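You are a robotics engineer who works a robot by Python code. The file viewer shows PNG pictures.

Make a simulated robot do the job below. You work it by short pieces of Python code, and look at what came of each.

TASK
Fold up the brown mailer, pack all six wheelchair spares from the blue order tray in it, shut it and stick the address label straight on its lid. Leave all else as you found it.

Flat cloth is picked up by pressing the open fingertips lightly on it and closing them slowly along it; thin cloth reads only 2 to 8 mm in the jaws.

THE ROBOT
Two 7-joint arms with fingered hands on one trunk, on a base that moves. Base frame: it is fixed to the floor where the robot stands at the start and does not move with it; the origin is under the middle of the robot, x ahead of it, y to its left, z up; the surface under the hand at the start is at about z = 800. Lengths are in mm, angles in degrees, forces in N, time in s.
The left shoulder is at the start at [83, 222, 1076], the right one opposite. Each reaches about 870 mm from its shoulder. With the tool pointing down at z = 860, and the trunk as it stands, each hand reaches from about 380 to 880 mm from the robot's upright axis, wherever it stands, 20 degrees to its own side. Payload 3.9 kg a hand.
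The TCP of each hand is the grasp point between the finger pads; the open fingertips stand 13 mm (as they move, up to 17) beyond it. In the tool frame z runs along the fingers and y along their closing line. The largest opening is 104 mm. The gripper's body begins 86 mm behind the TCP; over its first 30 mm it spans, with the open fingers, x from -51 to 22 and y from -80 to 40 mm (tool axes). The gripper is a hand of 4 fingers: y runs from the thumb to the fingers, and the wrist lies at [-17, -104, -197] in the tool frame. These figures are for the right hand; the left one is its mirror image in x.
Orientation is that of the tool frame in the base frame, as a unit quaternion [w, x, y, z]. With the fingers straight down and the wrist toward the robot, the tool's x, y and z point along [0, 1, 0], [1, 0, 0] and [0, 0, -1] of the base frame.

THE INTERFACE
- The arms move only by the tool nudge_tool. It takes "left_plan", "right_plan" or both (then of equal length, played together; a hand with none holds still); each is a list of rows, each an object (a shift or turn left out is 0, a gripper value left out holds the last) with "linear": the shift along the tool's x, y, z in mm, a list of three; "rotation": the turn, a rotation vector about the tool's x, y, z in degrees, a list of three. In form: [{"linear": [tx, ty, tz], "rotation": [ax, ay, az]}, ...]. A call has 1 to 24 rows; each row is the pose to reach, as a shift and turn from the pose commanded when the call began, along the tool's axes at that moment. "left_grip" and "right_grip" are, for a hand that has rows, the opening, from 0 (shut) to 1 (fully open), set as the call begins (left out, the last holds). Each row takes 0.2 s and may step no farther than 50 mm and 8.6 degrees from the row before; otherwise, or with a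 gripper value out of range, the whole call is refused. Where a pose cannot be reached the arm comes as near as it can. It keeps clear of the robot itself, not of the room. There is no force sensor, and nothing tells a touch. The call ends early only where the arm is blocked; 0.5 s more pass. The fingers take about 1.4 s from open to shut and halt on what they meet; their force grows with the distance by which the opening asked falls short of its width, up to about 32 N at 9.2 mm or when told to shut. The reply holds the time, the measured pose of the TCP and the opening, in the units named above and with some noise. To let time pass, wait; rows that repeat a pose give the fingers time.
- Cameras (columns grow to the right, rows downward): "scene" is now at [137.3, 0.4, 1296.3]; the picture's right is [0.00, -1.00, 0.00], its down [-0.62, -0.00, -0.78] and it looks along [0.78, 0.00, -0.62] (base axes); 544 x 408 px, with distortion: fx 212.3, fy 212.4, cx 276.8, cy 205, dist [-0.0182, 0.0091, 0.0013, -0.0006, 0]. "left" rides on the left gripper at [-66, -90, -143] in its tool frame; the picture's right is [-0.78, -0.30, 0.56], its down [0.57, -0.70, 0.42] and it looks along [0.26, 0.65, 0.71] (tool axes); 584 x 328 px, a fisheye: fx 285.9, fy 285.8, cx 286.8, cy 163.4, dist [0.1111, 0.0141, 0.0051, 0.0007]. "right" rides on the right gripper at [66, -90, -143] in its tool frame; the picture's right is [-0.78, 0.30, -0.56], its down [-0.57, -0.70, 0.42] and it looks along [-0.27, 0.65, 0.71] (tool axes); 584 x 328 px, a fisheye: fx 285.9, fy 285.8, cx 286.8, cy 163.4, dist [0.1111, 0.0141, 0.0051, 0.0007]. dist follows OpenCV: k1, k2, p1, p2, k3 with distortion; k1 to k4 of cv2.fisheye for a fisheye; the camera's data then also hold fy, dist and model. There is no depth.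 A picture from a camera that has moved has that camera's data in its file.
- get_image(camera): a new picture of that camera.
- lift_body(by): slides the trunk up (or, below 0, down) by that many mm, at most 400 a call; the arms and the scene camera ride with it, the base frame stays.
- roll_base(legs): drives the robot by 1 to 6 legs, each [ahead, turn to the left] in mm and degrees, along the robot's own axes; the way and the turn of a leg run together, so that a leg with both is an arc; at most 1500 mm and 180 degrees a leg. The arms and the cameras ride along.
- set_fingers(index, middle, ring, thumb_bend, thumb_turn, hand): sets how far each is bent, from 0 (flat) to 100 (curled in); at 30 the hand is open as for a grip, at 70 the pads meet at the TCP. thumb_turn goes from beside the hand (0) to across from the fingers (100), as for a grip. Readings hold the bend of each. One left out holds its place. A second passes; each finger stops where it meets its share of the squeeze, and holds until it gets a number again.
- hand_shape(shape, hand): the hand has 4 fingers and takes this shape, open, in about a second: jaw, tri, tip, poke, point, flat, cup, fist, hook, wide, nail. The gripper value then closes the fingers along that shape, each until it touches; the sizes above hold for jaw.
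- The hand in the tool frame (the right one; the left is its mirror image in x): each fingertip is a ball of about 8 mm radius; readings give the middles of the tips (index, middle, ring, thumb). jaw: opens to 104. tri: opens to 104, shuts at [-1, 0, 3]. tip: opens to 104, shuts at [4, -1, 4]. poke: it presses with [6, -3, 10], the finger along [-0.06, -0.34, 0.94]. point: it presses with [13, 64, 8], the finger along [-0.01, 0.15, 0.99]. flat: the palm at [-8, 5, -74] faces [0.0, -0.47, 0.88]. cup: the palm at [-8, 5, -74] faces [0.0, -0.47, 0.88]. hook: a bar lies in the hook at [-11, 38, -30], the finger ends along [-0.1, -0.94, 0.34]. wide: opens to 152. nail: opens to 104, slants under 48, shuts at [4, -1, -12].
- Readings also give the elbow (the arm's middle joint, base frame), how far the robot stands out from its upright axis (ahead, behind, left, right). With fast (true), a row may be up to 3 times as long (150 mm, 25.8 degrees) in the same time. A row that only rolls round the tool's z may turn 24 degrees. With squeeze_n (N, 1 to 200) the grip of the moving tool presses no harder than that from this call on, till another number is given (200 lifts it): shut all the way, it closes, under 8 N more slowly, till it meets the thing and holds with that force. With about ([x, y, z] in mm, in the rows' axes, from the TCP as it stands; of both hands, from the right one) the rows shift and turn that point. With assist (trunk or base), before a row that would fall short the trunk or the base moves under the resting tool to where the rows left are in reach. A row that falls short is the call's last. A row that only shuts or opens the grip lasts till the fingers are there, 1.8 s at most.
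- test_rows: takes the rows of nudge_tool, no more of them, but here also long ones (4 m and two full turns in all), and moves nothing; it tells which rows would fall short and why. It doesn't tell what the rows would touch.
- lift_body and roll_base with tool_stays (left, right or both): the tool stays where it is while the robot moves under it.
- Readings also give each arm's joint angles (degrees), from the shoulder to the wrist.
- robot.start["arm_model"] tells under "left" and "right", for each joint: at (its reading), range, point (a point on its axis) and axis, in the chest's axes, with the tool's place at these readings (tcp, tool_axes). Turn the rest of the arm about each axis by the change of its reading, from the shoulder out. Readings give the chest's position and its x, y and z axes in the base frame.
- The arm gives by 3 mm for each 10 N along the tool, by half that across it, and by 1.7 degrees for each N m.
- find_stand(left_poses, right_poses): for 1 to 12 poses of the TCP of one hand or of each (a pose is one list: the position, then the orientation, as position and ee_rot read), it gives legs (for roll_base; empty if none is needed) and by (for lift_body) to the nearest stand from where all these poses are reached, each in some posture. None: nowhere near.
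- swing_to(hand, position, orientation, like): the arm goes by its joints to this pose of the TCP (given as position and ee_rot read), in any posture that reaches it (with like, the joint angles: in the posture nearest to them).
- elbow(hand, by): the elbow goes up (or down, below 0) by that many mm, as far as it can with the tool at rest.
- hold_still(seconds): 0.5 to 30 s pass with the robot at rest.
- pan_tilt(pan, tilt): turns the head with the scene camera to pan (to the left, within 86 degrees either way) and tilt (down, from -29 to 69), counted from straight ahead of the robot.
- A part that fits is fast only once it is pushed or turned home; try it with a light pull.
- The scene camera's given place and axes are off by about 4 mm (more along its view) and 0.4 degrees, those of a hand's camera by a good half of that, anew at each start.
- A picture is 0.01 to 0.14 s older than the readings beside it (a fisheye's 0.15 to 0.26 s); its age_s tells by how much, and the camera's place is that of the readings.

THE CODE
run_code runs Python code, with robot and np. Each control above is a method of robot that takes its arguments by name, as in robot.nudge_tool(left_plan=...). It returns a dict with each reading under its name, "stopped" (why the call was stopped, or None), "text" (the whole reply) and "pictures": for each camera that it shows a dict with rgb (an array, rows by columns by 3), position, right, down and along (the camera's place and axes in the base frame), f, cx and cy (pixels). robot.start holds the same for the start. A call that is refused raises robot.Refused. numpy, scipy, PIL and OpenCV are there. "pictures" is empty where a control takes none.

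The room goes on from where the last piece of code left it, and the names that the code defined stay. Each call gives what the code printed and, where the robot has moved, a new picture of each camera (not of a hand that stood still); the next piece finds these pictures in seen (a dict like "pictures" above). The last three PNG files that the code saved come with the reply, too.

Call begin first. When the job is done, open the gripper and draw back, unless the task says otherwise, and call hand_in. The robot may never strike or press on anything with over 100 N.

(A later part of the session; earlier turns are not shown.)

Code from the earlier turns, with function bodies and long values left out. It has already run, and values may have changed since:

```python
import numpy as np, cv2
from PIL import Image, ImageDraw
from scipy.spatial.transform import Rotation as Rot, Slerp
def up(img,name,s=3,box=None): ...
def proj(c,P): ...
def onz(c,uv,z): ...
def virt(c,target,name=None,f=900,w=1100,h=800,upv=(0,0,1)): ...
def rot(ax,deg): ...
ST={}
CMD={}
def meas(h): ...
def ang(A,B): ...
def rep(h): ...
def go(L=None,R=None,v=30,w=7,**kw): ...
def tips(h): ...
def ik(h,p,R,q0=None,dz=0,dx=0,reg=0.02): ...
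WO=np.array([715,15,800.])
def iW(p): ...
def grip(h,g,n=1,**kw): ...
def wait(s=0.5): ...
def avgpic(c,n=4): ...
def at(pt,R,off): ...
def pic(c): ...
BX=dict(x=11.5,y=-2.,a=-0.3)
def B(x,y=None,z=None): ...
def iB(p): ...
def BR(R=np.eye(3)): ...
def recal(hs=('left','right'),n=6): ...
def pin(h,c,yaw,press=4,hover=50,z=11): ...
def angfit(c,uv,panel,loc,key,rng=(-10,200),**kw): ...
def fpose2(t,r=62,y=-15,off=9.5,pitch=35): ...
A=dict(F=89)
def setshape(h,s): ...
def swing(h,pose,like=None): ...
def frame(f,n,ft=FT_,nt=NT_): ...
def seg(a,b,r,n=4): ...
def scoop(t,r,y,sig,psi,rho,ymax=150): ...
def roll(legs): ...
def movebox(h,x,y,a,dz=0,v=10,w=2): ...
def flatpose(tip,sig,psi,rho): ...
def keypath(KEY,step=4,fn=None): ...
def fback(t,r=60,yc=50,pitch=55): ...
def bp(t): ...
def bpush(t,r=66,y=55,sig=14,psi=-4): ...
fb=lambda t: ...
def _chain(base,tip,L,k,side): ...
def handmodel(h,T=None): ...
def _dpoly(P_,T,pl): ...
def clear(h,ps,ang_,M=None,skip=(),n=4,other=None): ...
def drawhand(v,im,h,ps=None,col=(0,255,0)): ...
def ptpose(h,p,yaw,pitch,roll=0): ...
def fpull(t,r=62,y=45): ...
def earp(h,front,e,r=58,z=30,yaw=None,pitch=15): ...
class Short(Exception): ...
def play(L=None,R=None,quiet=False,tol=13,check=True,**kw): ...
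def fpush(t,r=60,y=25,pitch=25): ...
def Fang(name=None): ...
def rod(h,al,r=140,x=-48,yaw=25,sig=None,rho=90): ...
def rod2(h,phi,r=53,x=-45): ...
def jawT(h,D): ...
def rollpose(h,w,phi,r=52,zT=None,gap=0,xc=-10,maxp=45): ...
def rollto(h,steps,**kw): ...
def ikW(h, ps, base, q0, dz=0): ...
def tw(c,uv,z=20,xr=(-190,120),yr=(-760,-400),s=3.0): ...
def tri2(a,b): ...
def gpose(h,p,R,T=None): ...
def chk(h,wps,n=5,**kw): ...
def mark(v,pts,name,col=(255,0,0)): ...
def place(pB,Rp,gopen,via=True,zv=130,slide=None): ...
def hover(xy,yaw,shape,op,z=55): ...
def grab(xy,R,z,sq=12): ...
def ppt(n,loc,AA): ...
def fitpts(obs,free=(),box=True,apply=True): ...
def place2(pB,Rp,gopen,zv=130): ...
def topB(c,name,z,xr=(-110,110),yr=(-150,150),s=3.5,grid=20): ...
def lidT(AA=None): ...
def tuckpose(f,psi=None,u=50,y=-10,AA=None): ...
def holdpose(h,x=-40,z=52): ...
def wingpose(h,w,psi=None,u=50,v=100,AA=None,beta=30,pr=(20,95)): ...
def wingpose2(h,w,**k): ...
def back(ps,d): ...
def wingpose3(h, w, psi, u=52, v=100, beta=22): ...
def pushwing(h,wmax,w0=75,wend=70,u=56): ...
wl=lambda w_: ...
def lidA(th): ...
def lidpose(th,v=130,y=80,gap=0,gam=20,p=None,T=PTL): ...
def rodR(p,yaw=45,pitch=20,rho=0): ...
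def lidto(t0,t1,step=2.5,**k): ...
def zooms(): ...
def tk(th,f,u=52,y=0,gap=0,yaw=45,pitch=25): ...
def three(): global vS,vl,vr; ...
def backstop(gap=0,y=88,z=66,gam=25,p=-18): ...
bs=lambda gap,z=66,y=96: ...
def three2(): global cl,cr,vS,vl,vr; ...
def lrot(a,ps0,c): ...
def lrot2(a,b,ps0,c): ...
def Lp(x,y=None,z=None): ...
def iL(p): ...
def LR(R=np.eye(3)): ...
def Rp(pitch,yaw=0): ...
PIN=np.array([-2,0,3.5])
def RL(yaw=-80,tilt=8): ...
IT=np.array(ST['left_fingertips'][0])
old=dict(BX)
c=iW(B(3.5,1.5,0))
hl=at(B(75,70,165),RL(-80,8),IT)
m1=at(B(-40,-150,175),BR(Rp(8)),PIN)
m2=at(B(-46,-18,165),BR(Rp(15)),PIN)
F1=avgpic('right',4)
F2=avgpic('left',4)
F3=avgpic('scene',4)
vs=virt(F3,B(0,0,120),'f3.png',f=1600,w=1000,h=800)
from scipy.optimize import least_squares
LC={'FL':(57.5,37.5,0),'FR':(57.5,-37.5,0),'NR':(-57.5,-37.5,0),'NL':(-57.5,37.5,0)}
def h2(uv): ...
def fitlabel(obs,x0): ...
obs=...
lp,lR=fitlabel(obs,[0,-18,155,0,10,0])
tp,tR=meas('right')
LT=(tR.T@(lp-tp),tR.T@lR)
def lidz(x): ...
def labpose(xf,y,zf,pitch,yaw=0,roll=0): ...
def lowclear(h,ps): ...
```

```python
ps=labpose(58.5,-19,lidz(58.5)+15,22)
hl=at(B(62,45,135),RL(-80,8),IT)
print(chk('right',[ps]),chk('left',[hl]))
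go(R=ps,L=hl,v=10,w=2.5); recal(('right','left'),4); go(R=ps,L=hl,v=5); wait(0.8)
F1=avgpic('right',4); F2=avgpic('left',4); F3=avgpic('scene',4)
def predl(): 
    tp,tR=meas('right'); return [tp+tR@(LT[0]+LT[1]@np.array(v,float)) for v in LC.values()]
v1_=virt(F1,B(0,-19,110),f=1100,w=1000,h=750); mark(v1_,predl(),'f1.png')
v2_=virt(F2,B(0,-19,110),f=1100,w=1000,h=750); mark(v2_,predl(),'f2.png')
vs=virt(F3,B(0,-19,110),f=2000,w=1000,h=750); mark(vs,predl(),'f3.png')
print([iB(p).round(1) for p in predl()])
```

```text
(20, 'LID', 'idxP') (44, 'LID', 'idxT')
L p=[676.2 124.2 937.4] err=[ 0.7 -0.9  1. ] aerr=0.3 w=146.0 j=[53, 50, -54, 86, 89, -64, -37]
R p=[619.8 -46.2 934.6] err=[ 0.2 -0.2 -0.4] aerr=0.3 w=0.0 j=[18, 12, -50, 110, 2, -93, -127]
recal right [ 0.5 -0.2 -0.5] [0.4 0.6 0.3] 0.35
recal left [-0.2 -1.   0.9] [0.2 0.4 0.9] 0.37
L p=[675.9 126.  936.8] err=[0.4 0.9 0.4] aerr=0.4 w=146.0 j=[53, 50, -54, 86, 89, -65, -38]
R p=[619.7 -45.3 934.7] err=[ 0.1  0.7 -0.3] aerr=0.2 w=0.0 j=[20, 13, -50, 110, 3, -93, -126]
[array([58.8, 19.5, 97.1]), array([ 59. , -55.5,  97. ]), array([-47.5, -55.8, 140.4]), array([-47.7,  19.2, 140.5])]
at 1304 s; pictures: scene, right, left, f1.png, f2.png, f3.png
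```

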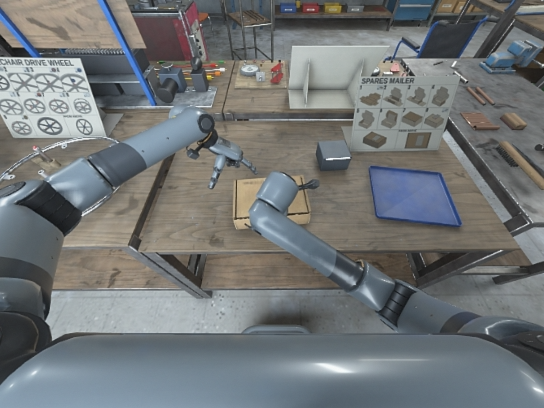

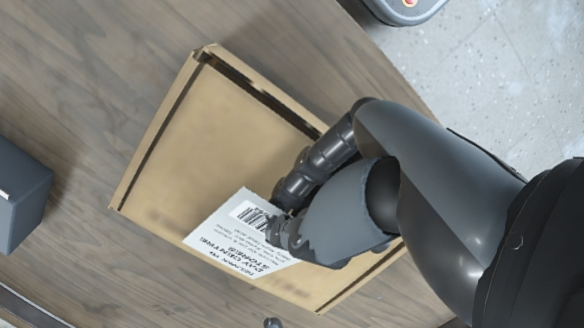

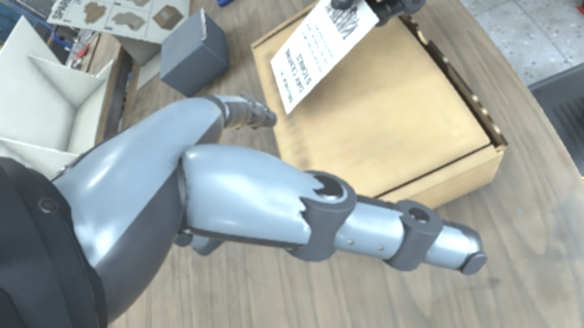

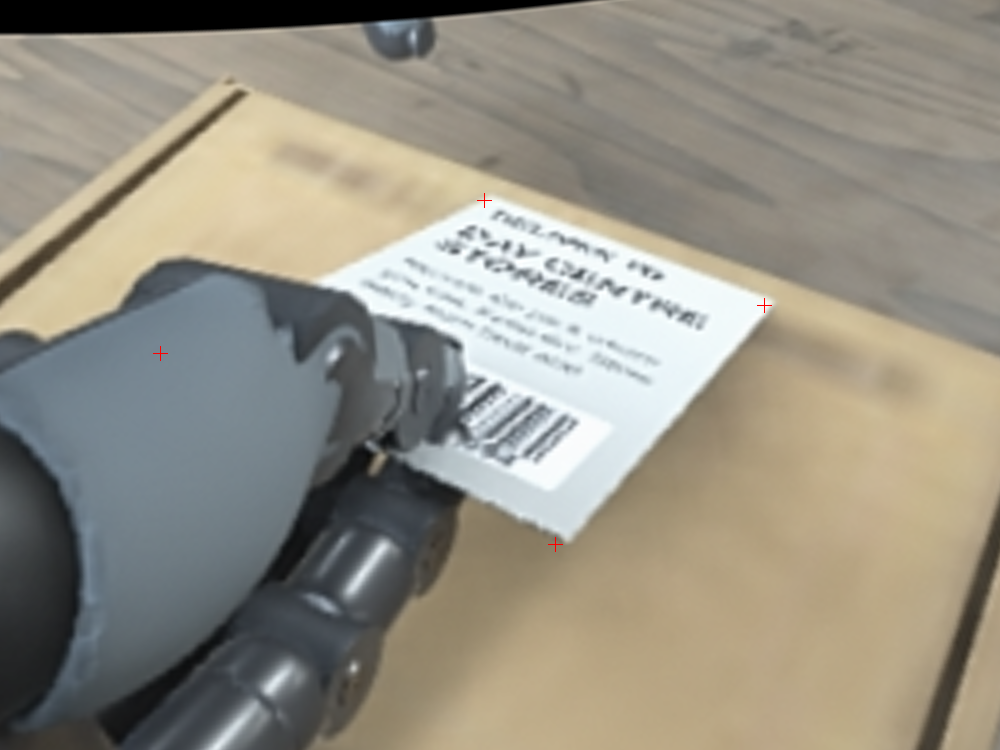

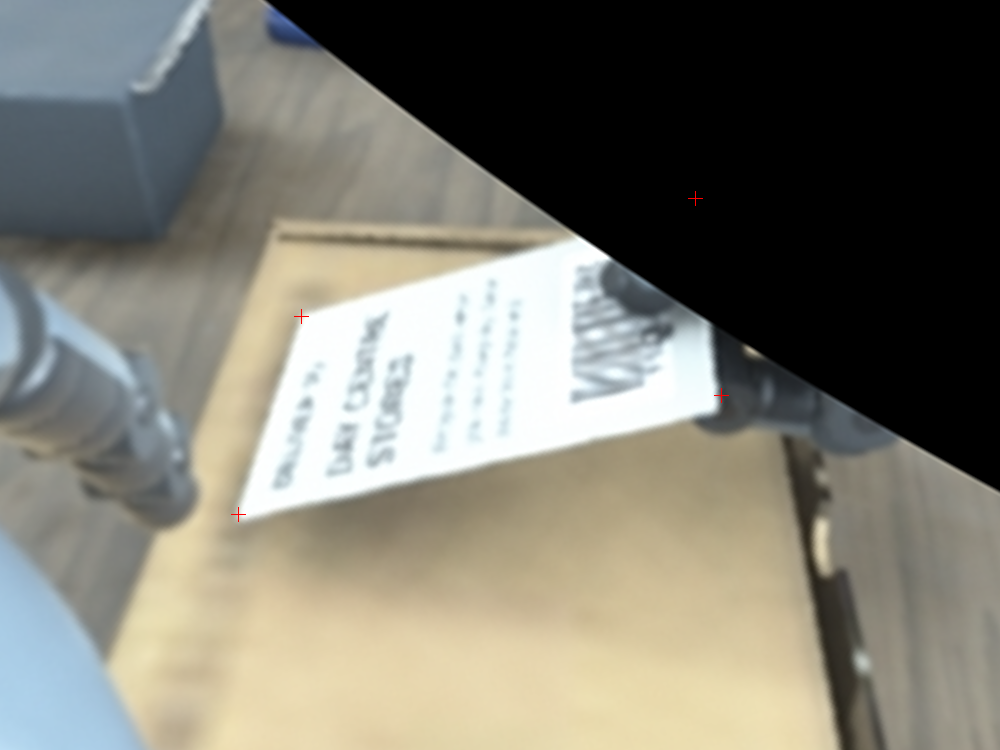

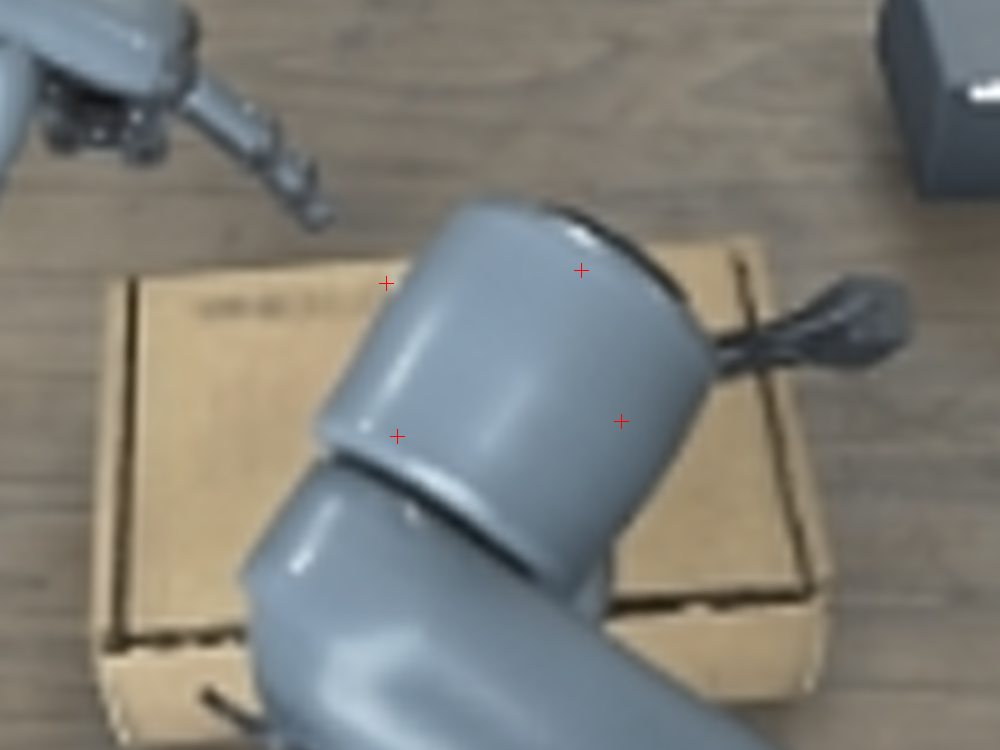

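```python
obs=[(v1_,'FL',(491,196),1),(v1_,'FR',(776,301),1),(v1_,'NR',(567,545),1),(v2_,'FR',(302,317),1),(v2_,'FL',(241,522),1),(v2_,'NL',(718,412),1)]
lp,lR=fitlabel(obs,[5,-18,118,0,22,0])
tp,tR=meas('right'); LT2=(tR.T@(lp-tp),tR.T@lR); print(LT2[0],LT[0],ang(LT2[1],LT[1]))
# lid back edge and front edge directions seen by the same cameras
for nm,c,pts,z in (('R back',v1_,[(245,90),(999,357)],83.3),('L back',v2_,[(274,240),(106,665)],83.3),('L front',v2_,[(783,440),(832,749)],79.5)):
    P=[iB(onz(c,p,WO[2]+z)) for p in pts]; d=P[1]-P[0]; print(nm,np.round(P,1).tolist(),round(np.degrees(np.arctan(-d[0]/d[1])),1))
```

```text
label c,yaw,pitch,roll [  6.6 -18.7 116.9   0.1  21.1  -1.4] res [-0.4  2.2 -1.3  0.3 -1.   0.6 -1.5 -0.7 -1.2 -1.3 -0.  -0.9]
{'FL': array([59.9, 18.8, 95.3]), 'FR': array([ 60.6, -56.2,  97. ]), 'NR': array([-46.7, -56.3, 138.4]), 'NL': array([-47.4,  18.7, 136.7])}
[-0.9 -3.7 47.4] [-1.5 -4.9 45.7] 1.8165439127460885
R back [[81.4, 117.6, 83.3], [84.8, -107.1, 83.3]] 0.9
L back [[81.6, -112.6, 83.3], [82.4, 53.0, 83.3]] -0.3
L front [[-76.7, -31.8, 79.5], [-75.2, 60.9, 79.5]] -1.0
at 1304 s; pictures: none, as the robot has not moved
```

```python
LT=((LT[0]+2*LT2[0])/3, Rot.from_matrix([LT[1],LT2[1],LT2[1]]).mean().as_matrix())
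ps3=labpose(58,-19,lidz(58)+4,22); ps0=labpose(58,-19,lidz(58),22)
print(lowclear('right',ps0))
go(R=ps3,v=4); wait(0.5)
Fa=avgpic('left',2); va=virt(Fa,B(45,-19,90),'f1.png',f=1800,w=1000,h=750)
go(R=ps0,v=2)
hl=at(B(54.5,-19,108),RL(-80,8),IT); print(chk('left',[(hl[0]+[0,0,20],hl[1]),hl]))
go(L=(hl[0]+[0,0,20],hl[1]),v=12); go(L=hl,v=6); wait(0.8)
F1=avgpic('right',3); F2=avgpic('left',3)
v1_=virt(F1,B(30,-19,100),f=1300,w=1000,h=750); mark(v1_,predl()+[tips('left')[0]],'f2.png')
v2_=virt(F2,B(20,-19,100),f=1100,w=1000,h=750); mark(v2_,predl()+[tips('left')[0]],'f3.png')
print([iB(p).round(1) for p in predl()], iB(tips('left')[0]), ST['left_bend'],ST['left_fingertips'][0], ST['right_fingertips'])
```

```text
[('idxP', 12), ('idxM', 13), ('midP', 13), ('midM', 14), ('idxT', 21)]
R p=[617.5 -45.5 925.3] err=[-1.1  0.5 -0.5] aerr=0.3 w=0.0 j=[19, 13, -50, 109, 4, -92, -125]
R p=[617.4 -46.1 921.6] err=[-1.2 -0.1 -0.2] aerr=0.2 w=0.0 j=[19, 13, -51, 109, 4, -91, -125]
(17, 'LID', 'idxT')
L p=[685.7  61.3 929.6] err=[-0.2 -0.2  0.2] aerr=0.3 w=146.0 j=[56, 44, -58, 85, 85, -62, -31]
L p=[684.8  62.  908.2] err=[-1.1  0.5 -1.2] aerr=0.4 w=146.0 j=[55, 42, -59, 84, 84, -61, -32]
[array([56.8, 18.8, 82.4]), array([ 57. , -56.2,  82.3]), array([-49.6, -56.6, 125.5]), array([-49.8,  18.4, 125.6])] [ 53.7 -18.2 107. ] [14.0, 100.0, 100.0, 11.0, 48.0] [-15.4, 81.4, -10.0] [[6.9, 4.6, 4.0], [-11.3, 5.5, 3.4], [-29.7, -3.8, -63.6], [0.7, -6.6, 3.6]]
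at 1310 s; pictures: scene, right, left, f1.png, f2.png, f3.png
```

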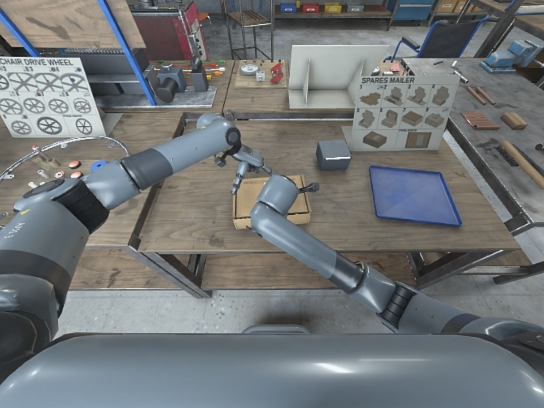

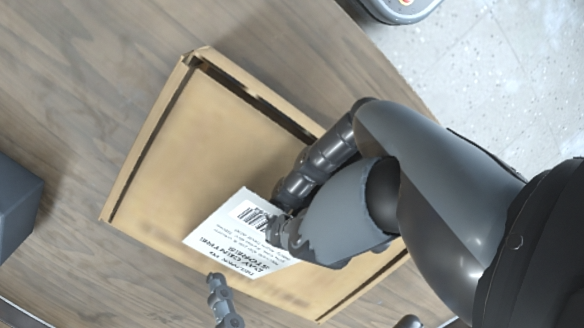

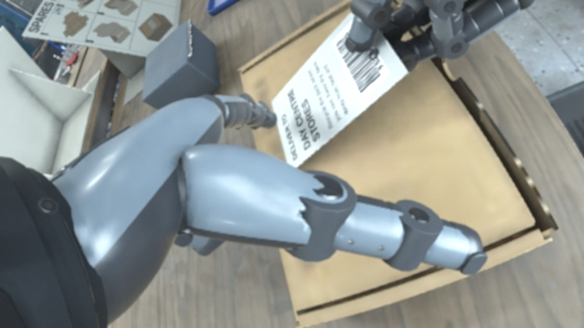

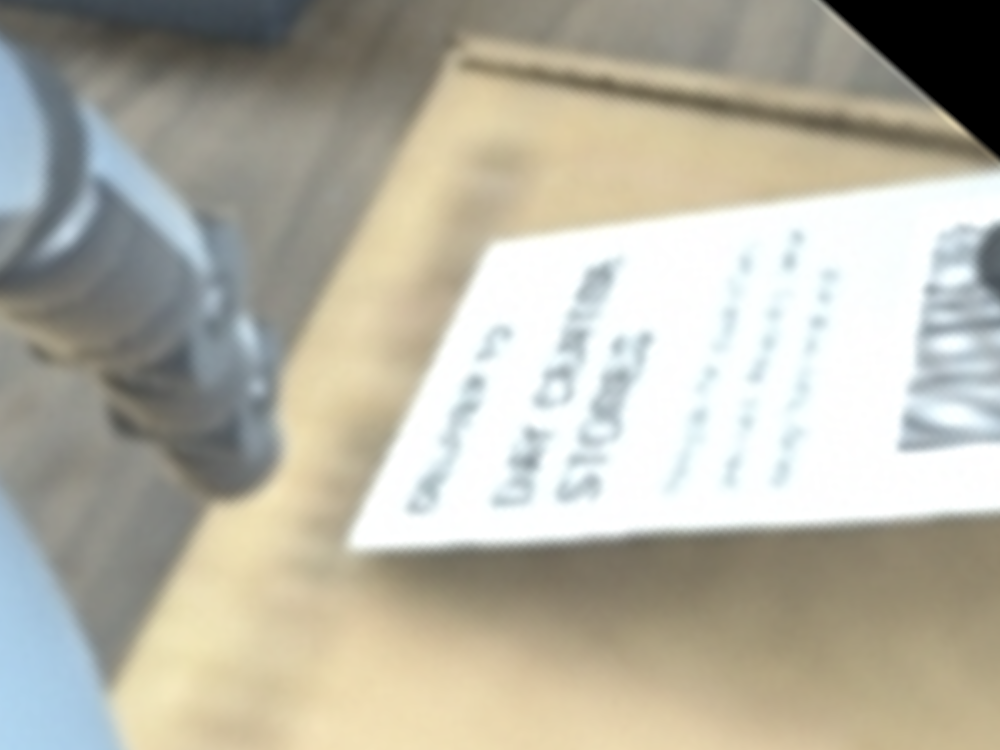

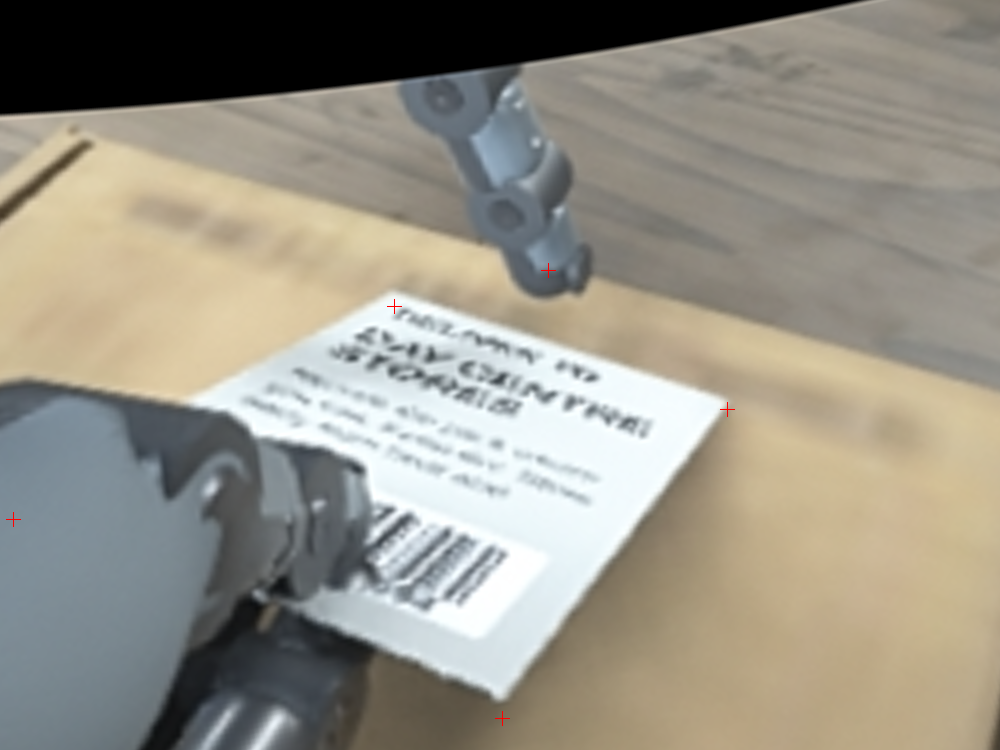

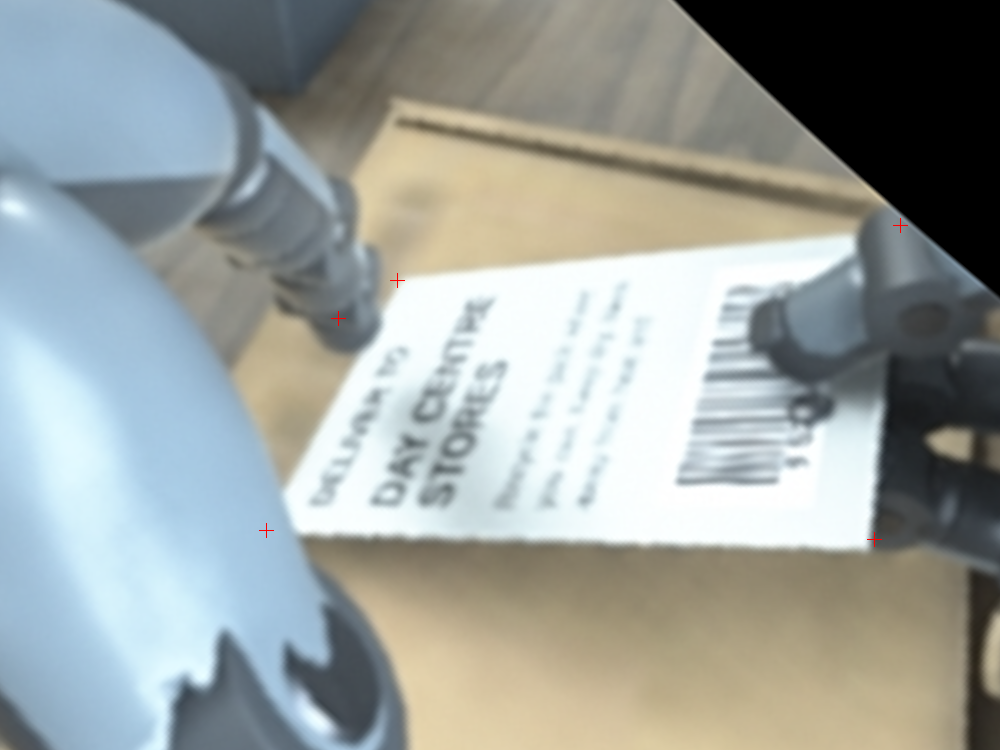

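```python
def lstep(x,y,z,R=None,v=2):
    go(L=at(B(x,y,z),RL(-80,8) if R is None else R,IT),v=v,quiet=True)
    d=np.array(ST['left_fingertips'][0])-IT
    print(z,'tip',iB(tips('left')[0]).round(1),'give',d.round(1),round(float(np.linalg.norm(d)),1),ST['left_bend'][0],'err',(meas('left')[0]-CMD['left'][0]).round(1))
    return np.linalg.norm(d)
for z in (100,97,95,93,91,89,87):
    g=lstep(52.5,-19,z)
    if g>2.8: break
wait(0.5)
F1=avgpic('right',3); F2=avgpic('left',3)
v1_=virt(F1,B(30,-19,100),f=1300,w=1000,h=750); mark(v1_,predl()+[tips('left')[0]],'f2.png')
v2_=virt(F2,B(20,-19,100),f=1100,w=1000,h=750); mark(v2_,predl()+[tips('left')[0]],'f3.png')
```

```text
100 tip [ 53.4 -18.4 100.2] give [0. 0. 0.] 0.0 14.0 err [0.8 0.8 0.2]
97 tip [ 51.6 -18.8  97.4] give [0. 0. 0.] 0.0 14.0 err [-1.  -0.1  0.5]
95 tip [ 53.5 -18.3  95.3] give [0. 0. 0.] 0.0 14.0 err [0.7 0.9 0.4]
93 tip [ 53.7 -18.7  92.3] give [0. 0. 0.] 0.0 14.0 err [ 1.   0.6 -0.6]
91 tip [ 53.3 -18.7  90.9] give [0. 0. 0.] 0.0 14.0 err [ 0.6  0.5 -0. ]
89 tip [ 54.  -19.4  89.6] give [0. 0. 0.] 0.0 14.0 err [1.5 0.  0.5]
87 tip [ 54.4 -18.1  89.2] give [0. 0. 0.] 0.0 13.0 err [1.5 1.4 1.6]
at 1315 s; pictures: scene, left, f2.png, f3.png
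```

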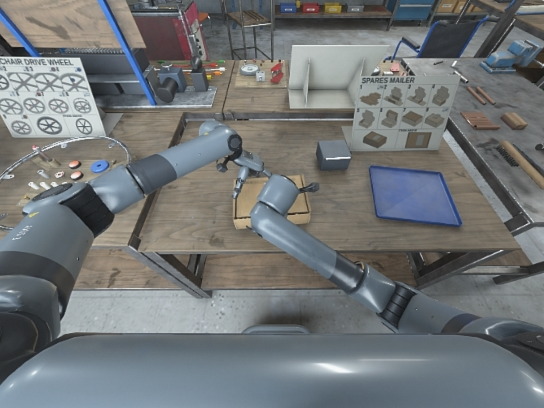

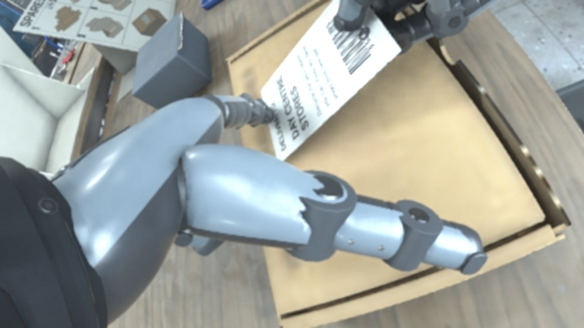

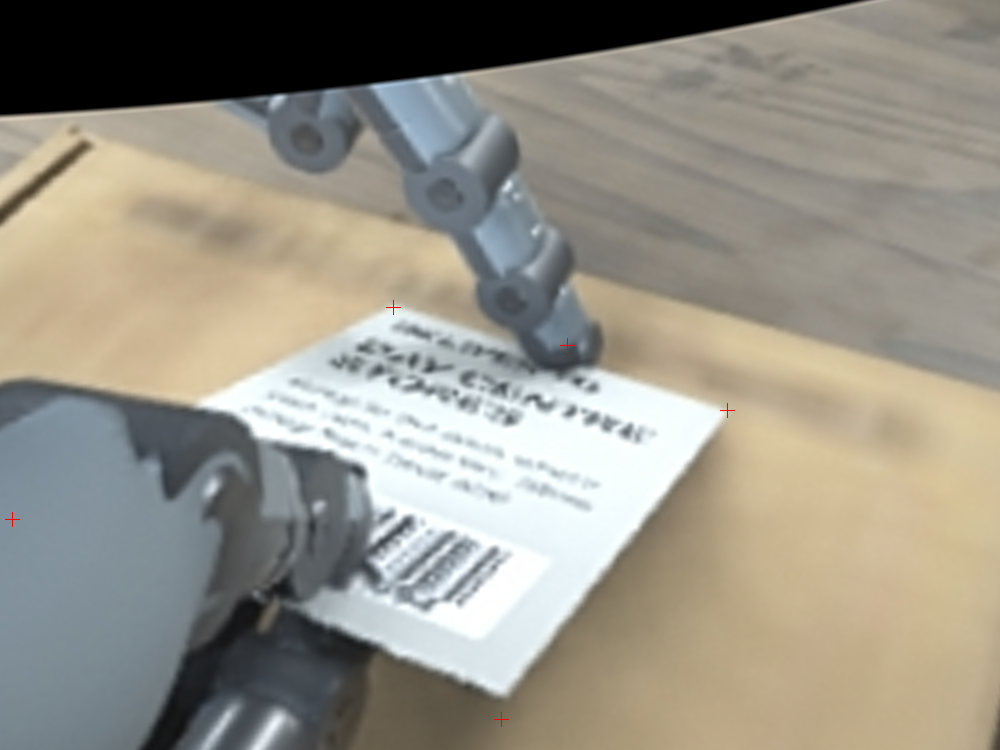

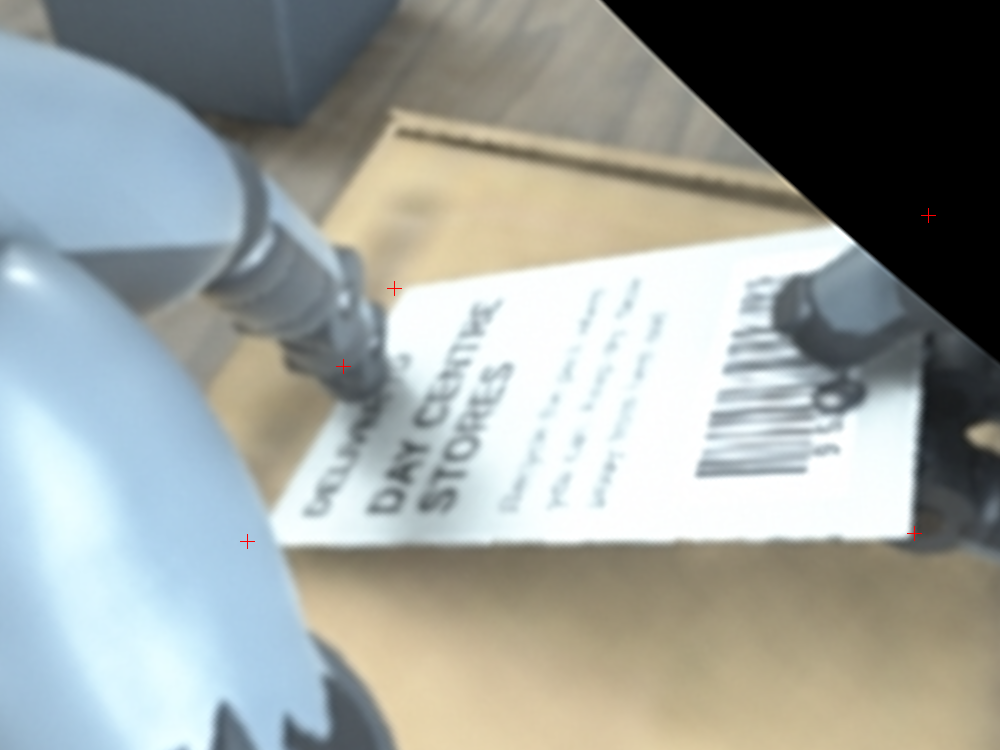

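```python
Fb=F1
g=lstep(52.5,-19,85); wait(0.5); print(ST['left_bend'],ST['left_fingertips'][0],rep('left'))
F1=avgpic('right',3)
a=virt(Fb,B(-20,-70,82),f=900,w=700,h=700)['rgb']; b=virt(F1,B(-20,-70,82),f=900,w=700,h=700)['rgb']
Image.fromarray(np.hstack([a,b])).save('cmp.png')
d=np.abs(cv2.GaussianBlur(Fb['rgb'],(3,3),0).astype(int)-cv2.GaussianBlur(F1['rgb'],(3,3),0)).max(2); up(np.clip(d*5,0,255).astype(np.uint8),'diff.png',2)
```

```text
85 tip [ 55.3 -21.7  88.3] give [ 0.5  2.3 -2.1] 3.2 10.0 err [1.8 0.2 1.1]
[11.0, 100.0, 100.0, 11.0, 48.0] [-15.0, 83.7, -13.3] L p=[685.7  61.3 887.2] err=[1.7 0.3 0.8] aerr=0.6 w=148.9 j=[54, 41, -60, 81, 83, -59, -33]
at 1316 s; pictures: scene, cmp.png, diff.png
```

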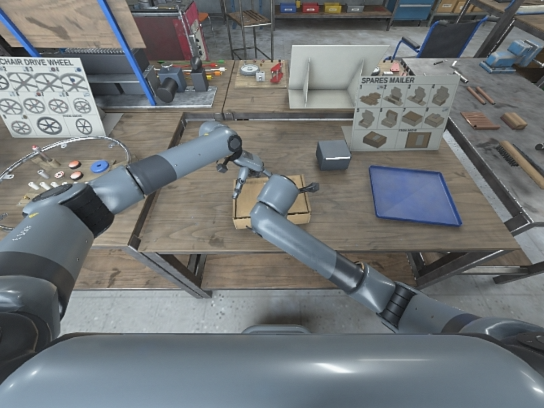

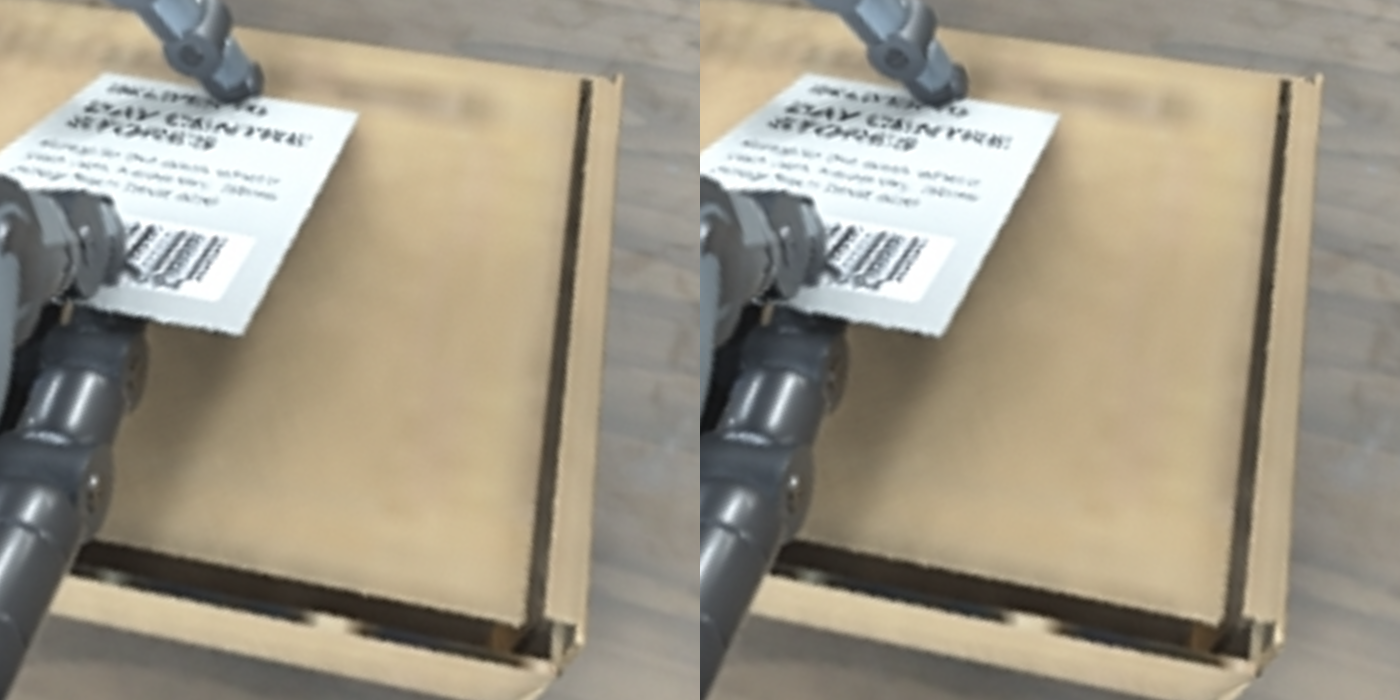

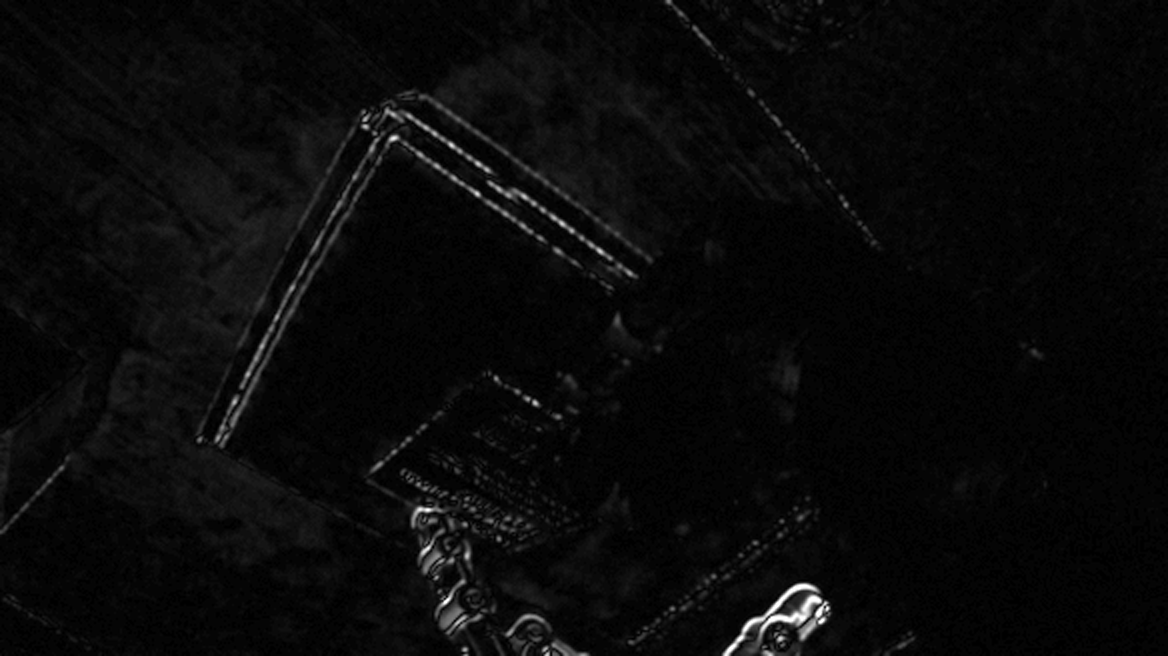

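```python
grip('right',0.06); wait(0.5); print(ST['right_bend'],ST['right_fingertips'],ST['right_grip_width'])
grip('right',0.16); wait(0.6); print(ST['right_bend'],ST['right_fingertips'],ST['right_grip_width'],rep('right'))
print(lowclear('right',CMD['right']), [iB(p).round(1) for p in tips('right')], ST['left_bend'],ST['left_fingertips'][0])
F1=avgpic('right',3); F2=avgpic('left',3)
v1_=virt(F1,B(0,-19,100),'f2.png',f=1100,w=1000,h=750)
v2_=virt(F2,B(0,-19,100),'f3.png',f=900,w=1000,h=750)
```

```text
[69.0, 68.0, 100.0, 68.0, 100.0] [[8.6, 9.3, 4.9], [-11.1, 9.8, 3.5], [-29.7, -3.8, -63.6], [0.1, -10.4, 3.2]] 3.9
[64.0, 64.0, 95.0, 63.0, 100.0] [[8.4, 16.2, 4.1], [-10.9, 16.3, 3.5], [-29.8, -6.7, -53.7], [-0.7, -16.6, 2.5]] 16.9 R p=[617.5 -46.5 921.5] err=[-1.1 -0.5 -0.3] aerr=0.3 w=16.9 j=[19, 13, -51, 109, 4, -91, -125]
[('idxM', 6), ('idxP', 7), ('midM', 7), ('midP', 8), ('idxT', 11)] [array([-43.9, -27.9, 104.7]), array([-44.3,  -8.7, 106. ]), array([-84.7,   8. , 153.4]), array([-30.4, -20.7, 135.2])] [11.0, 100.0, 100.0, 11.0, 48.0] [-15.2, 84.6, -12.5]
at 1319 s; pictures: scene, right, f2.png, f3.png
```

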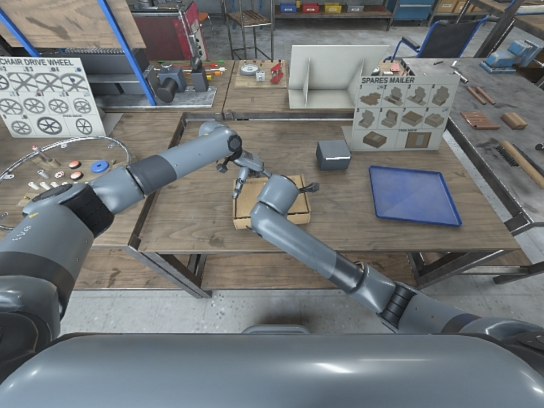

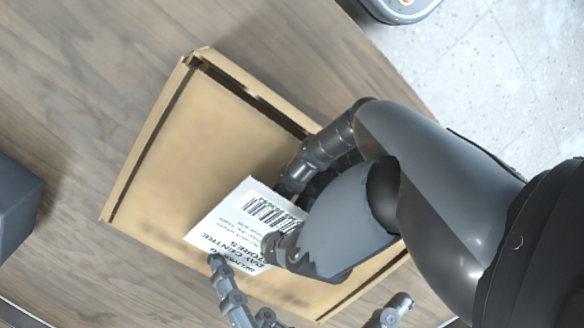

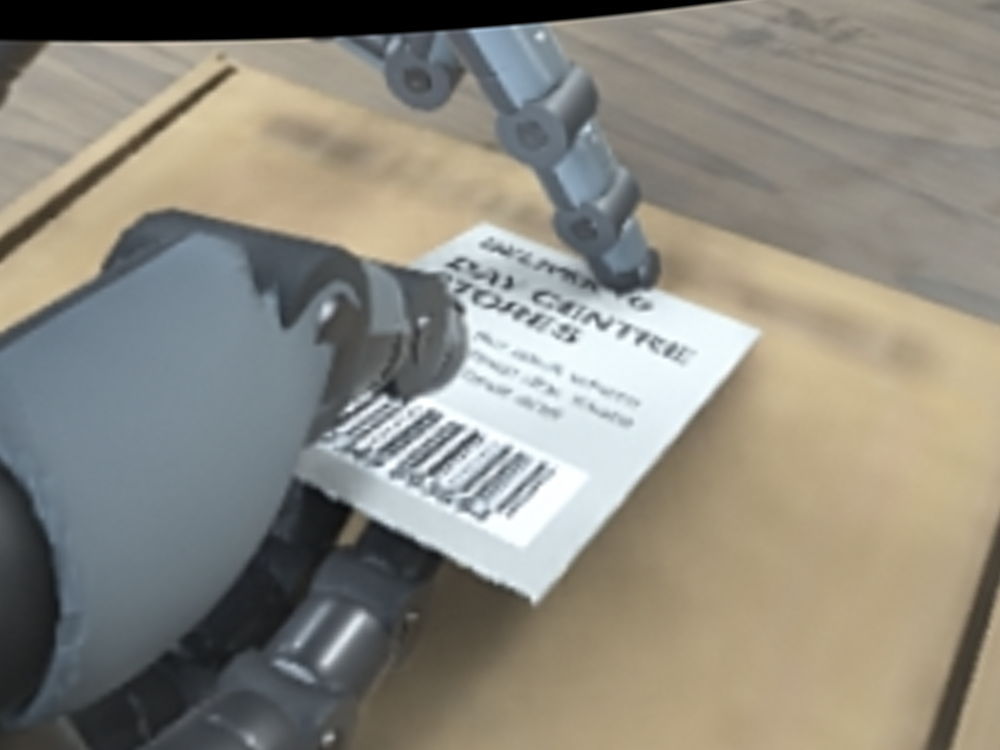

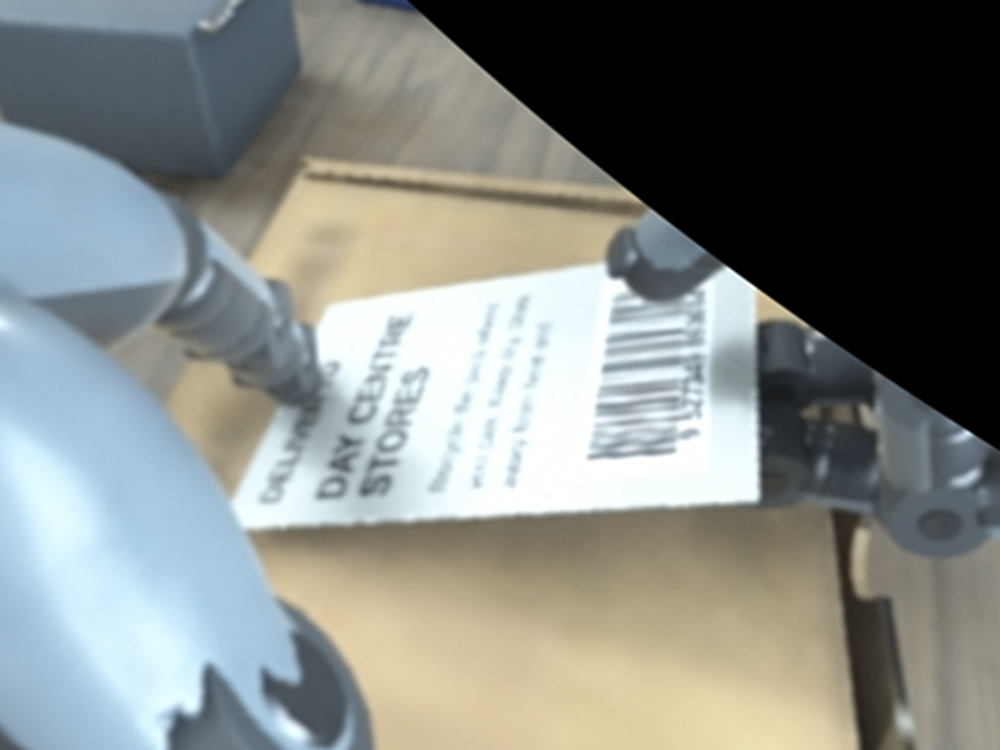

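```python
obs=[(v1_,'FL',(483,223),1),(v1_,'FR',(762,332),1),(v1_,'NR',(534,605),1),(v2_,'FR',(325,305),1),(v2_,'NL',(760,503),1)]
lp,lR=fitlabel(obs,[5,-18,100,0,18,0])
TP=np.array([-1.2,16.2,3.8]); Rc=CMD['right'][1]; t0=iB(CMD['right'][0]+Rc@TP); print(t0)
def outp(x,z,dp): return at(B(x,t0[1],z),BR(rot('y',dp))@BR().T@Rc,TP)
for a in [(-46,103,5),(-48,101,10),(-56,100,10),(-64,100,10),(-72,101,10),(-80,104,10),(-95,112,10)]:
    ps=outp(*a); print(a,lowclear('right',ps)[:3],ik('right',ps[0],ps[1],q0=ST['right_joint angles'])[0][5], clear('right',ps,A,other=CMD['left'],n=6)[-1])
```

```text
label c,yaw,pitch,roll [  2.  -17.8  99.7  -1.   18.4  -0.6] res [ 0.1  0.7 -0.4 -0.1 -1.1  0.6 -0.9 -0.3 -0.3 -0.9]
{'FL': array([57.1, 18.8, 81.2]), 'FR': array([ 56. , -56.2,  81.9]), 'NR': array([-53.1, -54.3, 118.2]), 'NL': array([-52. ,  20.7, 117.4])}
[-42.8 -18.1 105.7]
(-46, 103, 5) [('idxM', 5), ('midM', 6), ('idxP', 9)] -95.49440396760241 (82, 'base', 'idxM')
(-48, 101, 10) [('idxM', 5), ('midM', 6), ('idxT', 8)] -99.5611888887124 (82, 'base', 'idxM')
(-56, 100, 10) [('idxM', 4), ('midM', 5), ('idxT', 7)] -99.89868227413459 (81, 'base', 'idxM')
(-64, 100, 10) [('idxM', 4), ('midM', 5), ('idxT', 7)] -100.370619922821 (82, 'other', 'thT')
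(-72, 101, 10) [('idxM', 6), ('midM', 7), ('idxT', 8)] -100.98154807967173 (85, 'IR', 'idxT')
(-80, 104, 10) [('idxT', 12), ('idxM', 13), ('midT', 13)] -101.89814021533587 (86, 'TR', 'idxT')
(-95, 112, 10) [('idxT', 24), ('midT', 25), ('idxM', 29)] -103.97793380943025 (90, 'TR', 'idxT')
at 1319 s; pictures: none, as the robot has not moved
```

```python
t0[1]-=1.2
go(R=outp(-45,103.5,5),v=2,w=1); go(R=outp(-49,101.5,10),v=2,w=1); wait(0.5)
F1=avgpic('right',2); F2=avgpic('left',2)
virt(F2,B(0,-19,90),'f1.png',f=900,w=1000,h=750)
print(ST['left_bend'],ST['left_fingertips'][0],ST['right_bend'])
go(R=outp(-58,101,10),v=1.5); wait(0.5)
F1=avgpic('right',2); F2=avgpic('left',2)
v1_=virt(F1,B(0,-19,90),'f2.png',f=1100,w=1000,h=750)
v2_=virt(F2,B(0,-19,90),'f3.png',f=900,w=1000,h=750)
print(ST['left_bend'],ST['left_fingertips'][0],ST['right_bend'])
```

```text
R p=[617.6 -47.7 918.5] err=[-0.6 -0.4 -0.7] aerr=0.1 w=16.3 j=[22, 14, -50, 108, 11, -95, -124]
R p=[613.3 -47.4 916.6] err=[-2.4  0.7 -0.1] aerr=0.2 w=16.3 j=[24, 13, -48, 107, 16, -99, -125]
[12.0, 100.0, 100.0, 11.0, 48.0] [-14.6, 83.0, -11.7] [64.0, 64.0, 95.0, 63.0, 100.0]
R p=[606.1 -50.5 915.1] err=[-0.9  0.1 -1.1] aerr=0.2 w=16.3 j=[23, 13, -49, 109, 15, -99, -124]
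[12.0, 100.0, 100.0, 11.0, 48.0] [-14.6, 83.4, -10.7] [64.0, 64.0, 95.0, 63.0, 100.0]
at 1325 s; pictures: scene, right, f1.png, f2.png, f3.png
```

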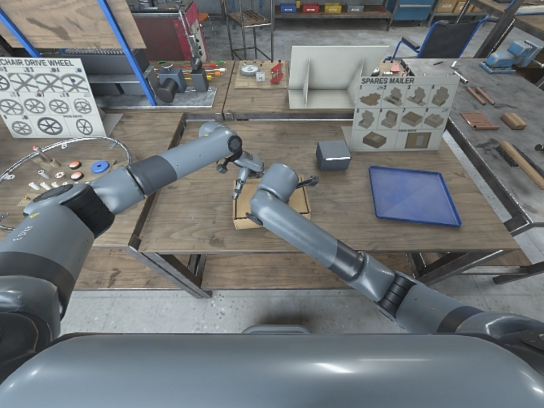

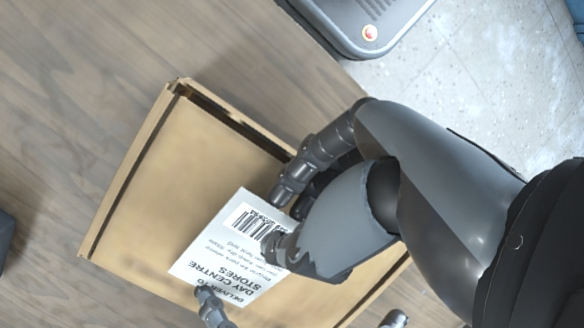

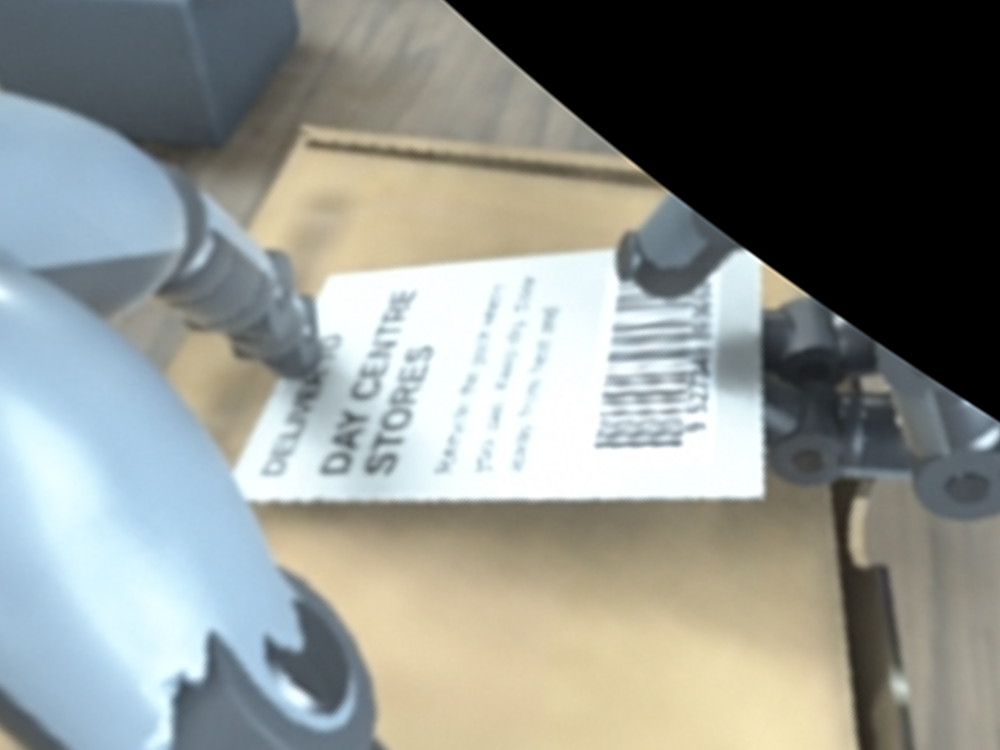

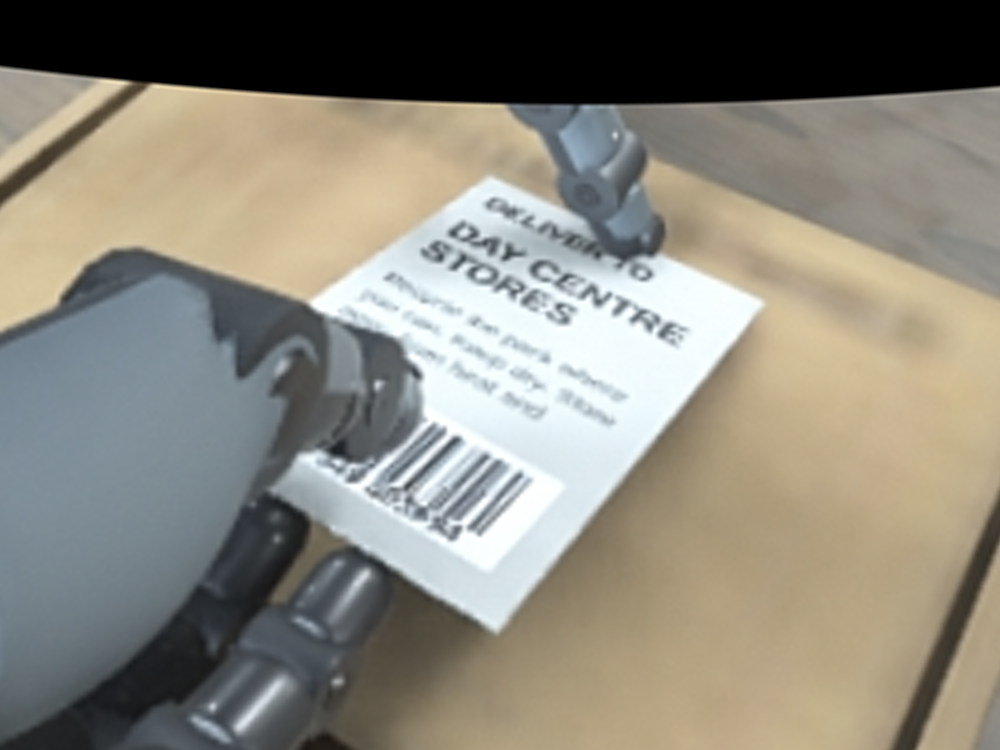

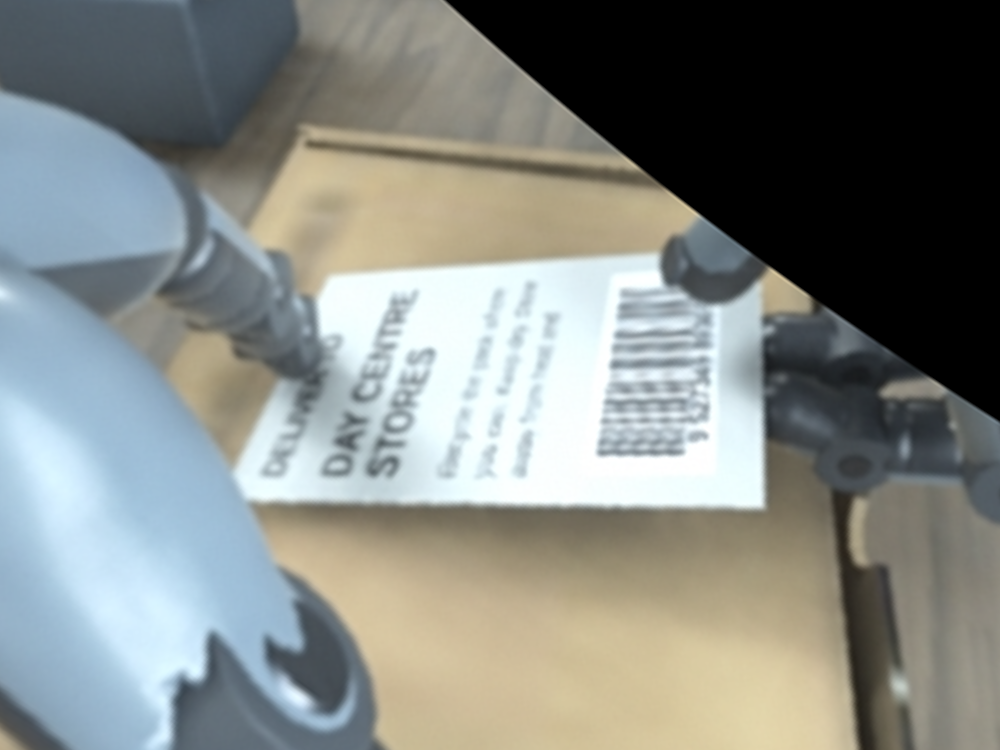

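```python
go(R=outp(-66,100.5,10),v=1); go(R=outp(-74,101.5,10),v=2); wait(0.8)
F1=avgpic('right',3); F2=avgpic('left',3)
v1_=virt(F1,B(0,-19,85),'f2.png',f=1100,w=1000,h=750)
v2_=virt(F2,B(0,-19,85),'f3.png',f=900,w=1000,h=750)
topB(F1,'t1.png',80.5)
print(ST['left_bend'],ST['left_fingertips'][0],ST['right_bend'])
```

```text
R p=[598.3 -52.2 916.1] err=[-1.   0.6  0.4] aerr=0.2 w=16.3 j=[22, 14, -50, 110, 14, -100, -124]
R p=[589.6 -55.5 916.3] err=[-2.  -0.5 -0.4] aerr=0.2 w=16.3 j=[21, 14, -50, 112, 14, -100, -123]
[13.0, 100.0, 100.0, 11.0, 48.0] [-15.1, 81.3, -10.2] [64.0, 64.0, 95.0, 63.0, 100.0]
at 1329 s; pictures: scene, right, f2.png, f3.png, t1.png
```

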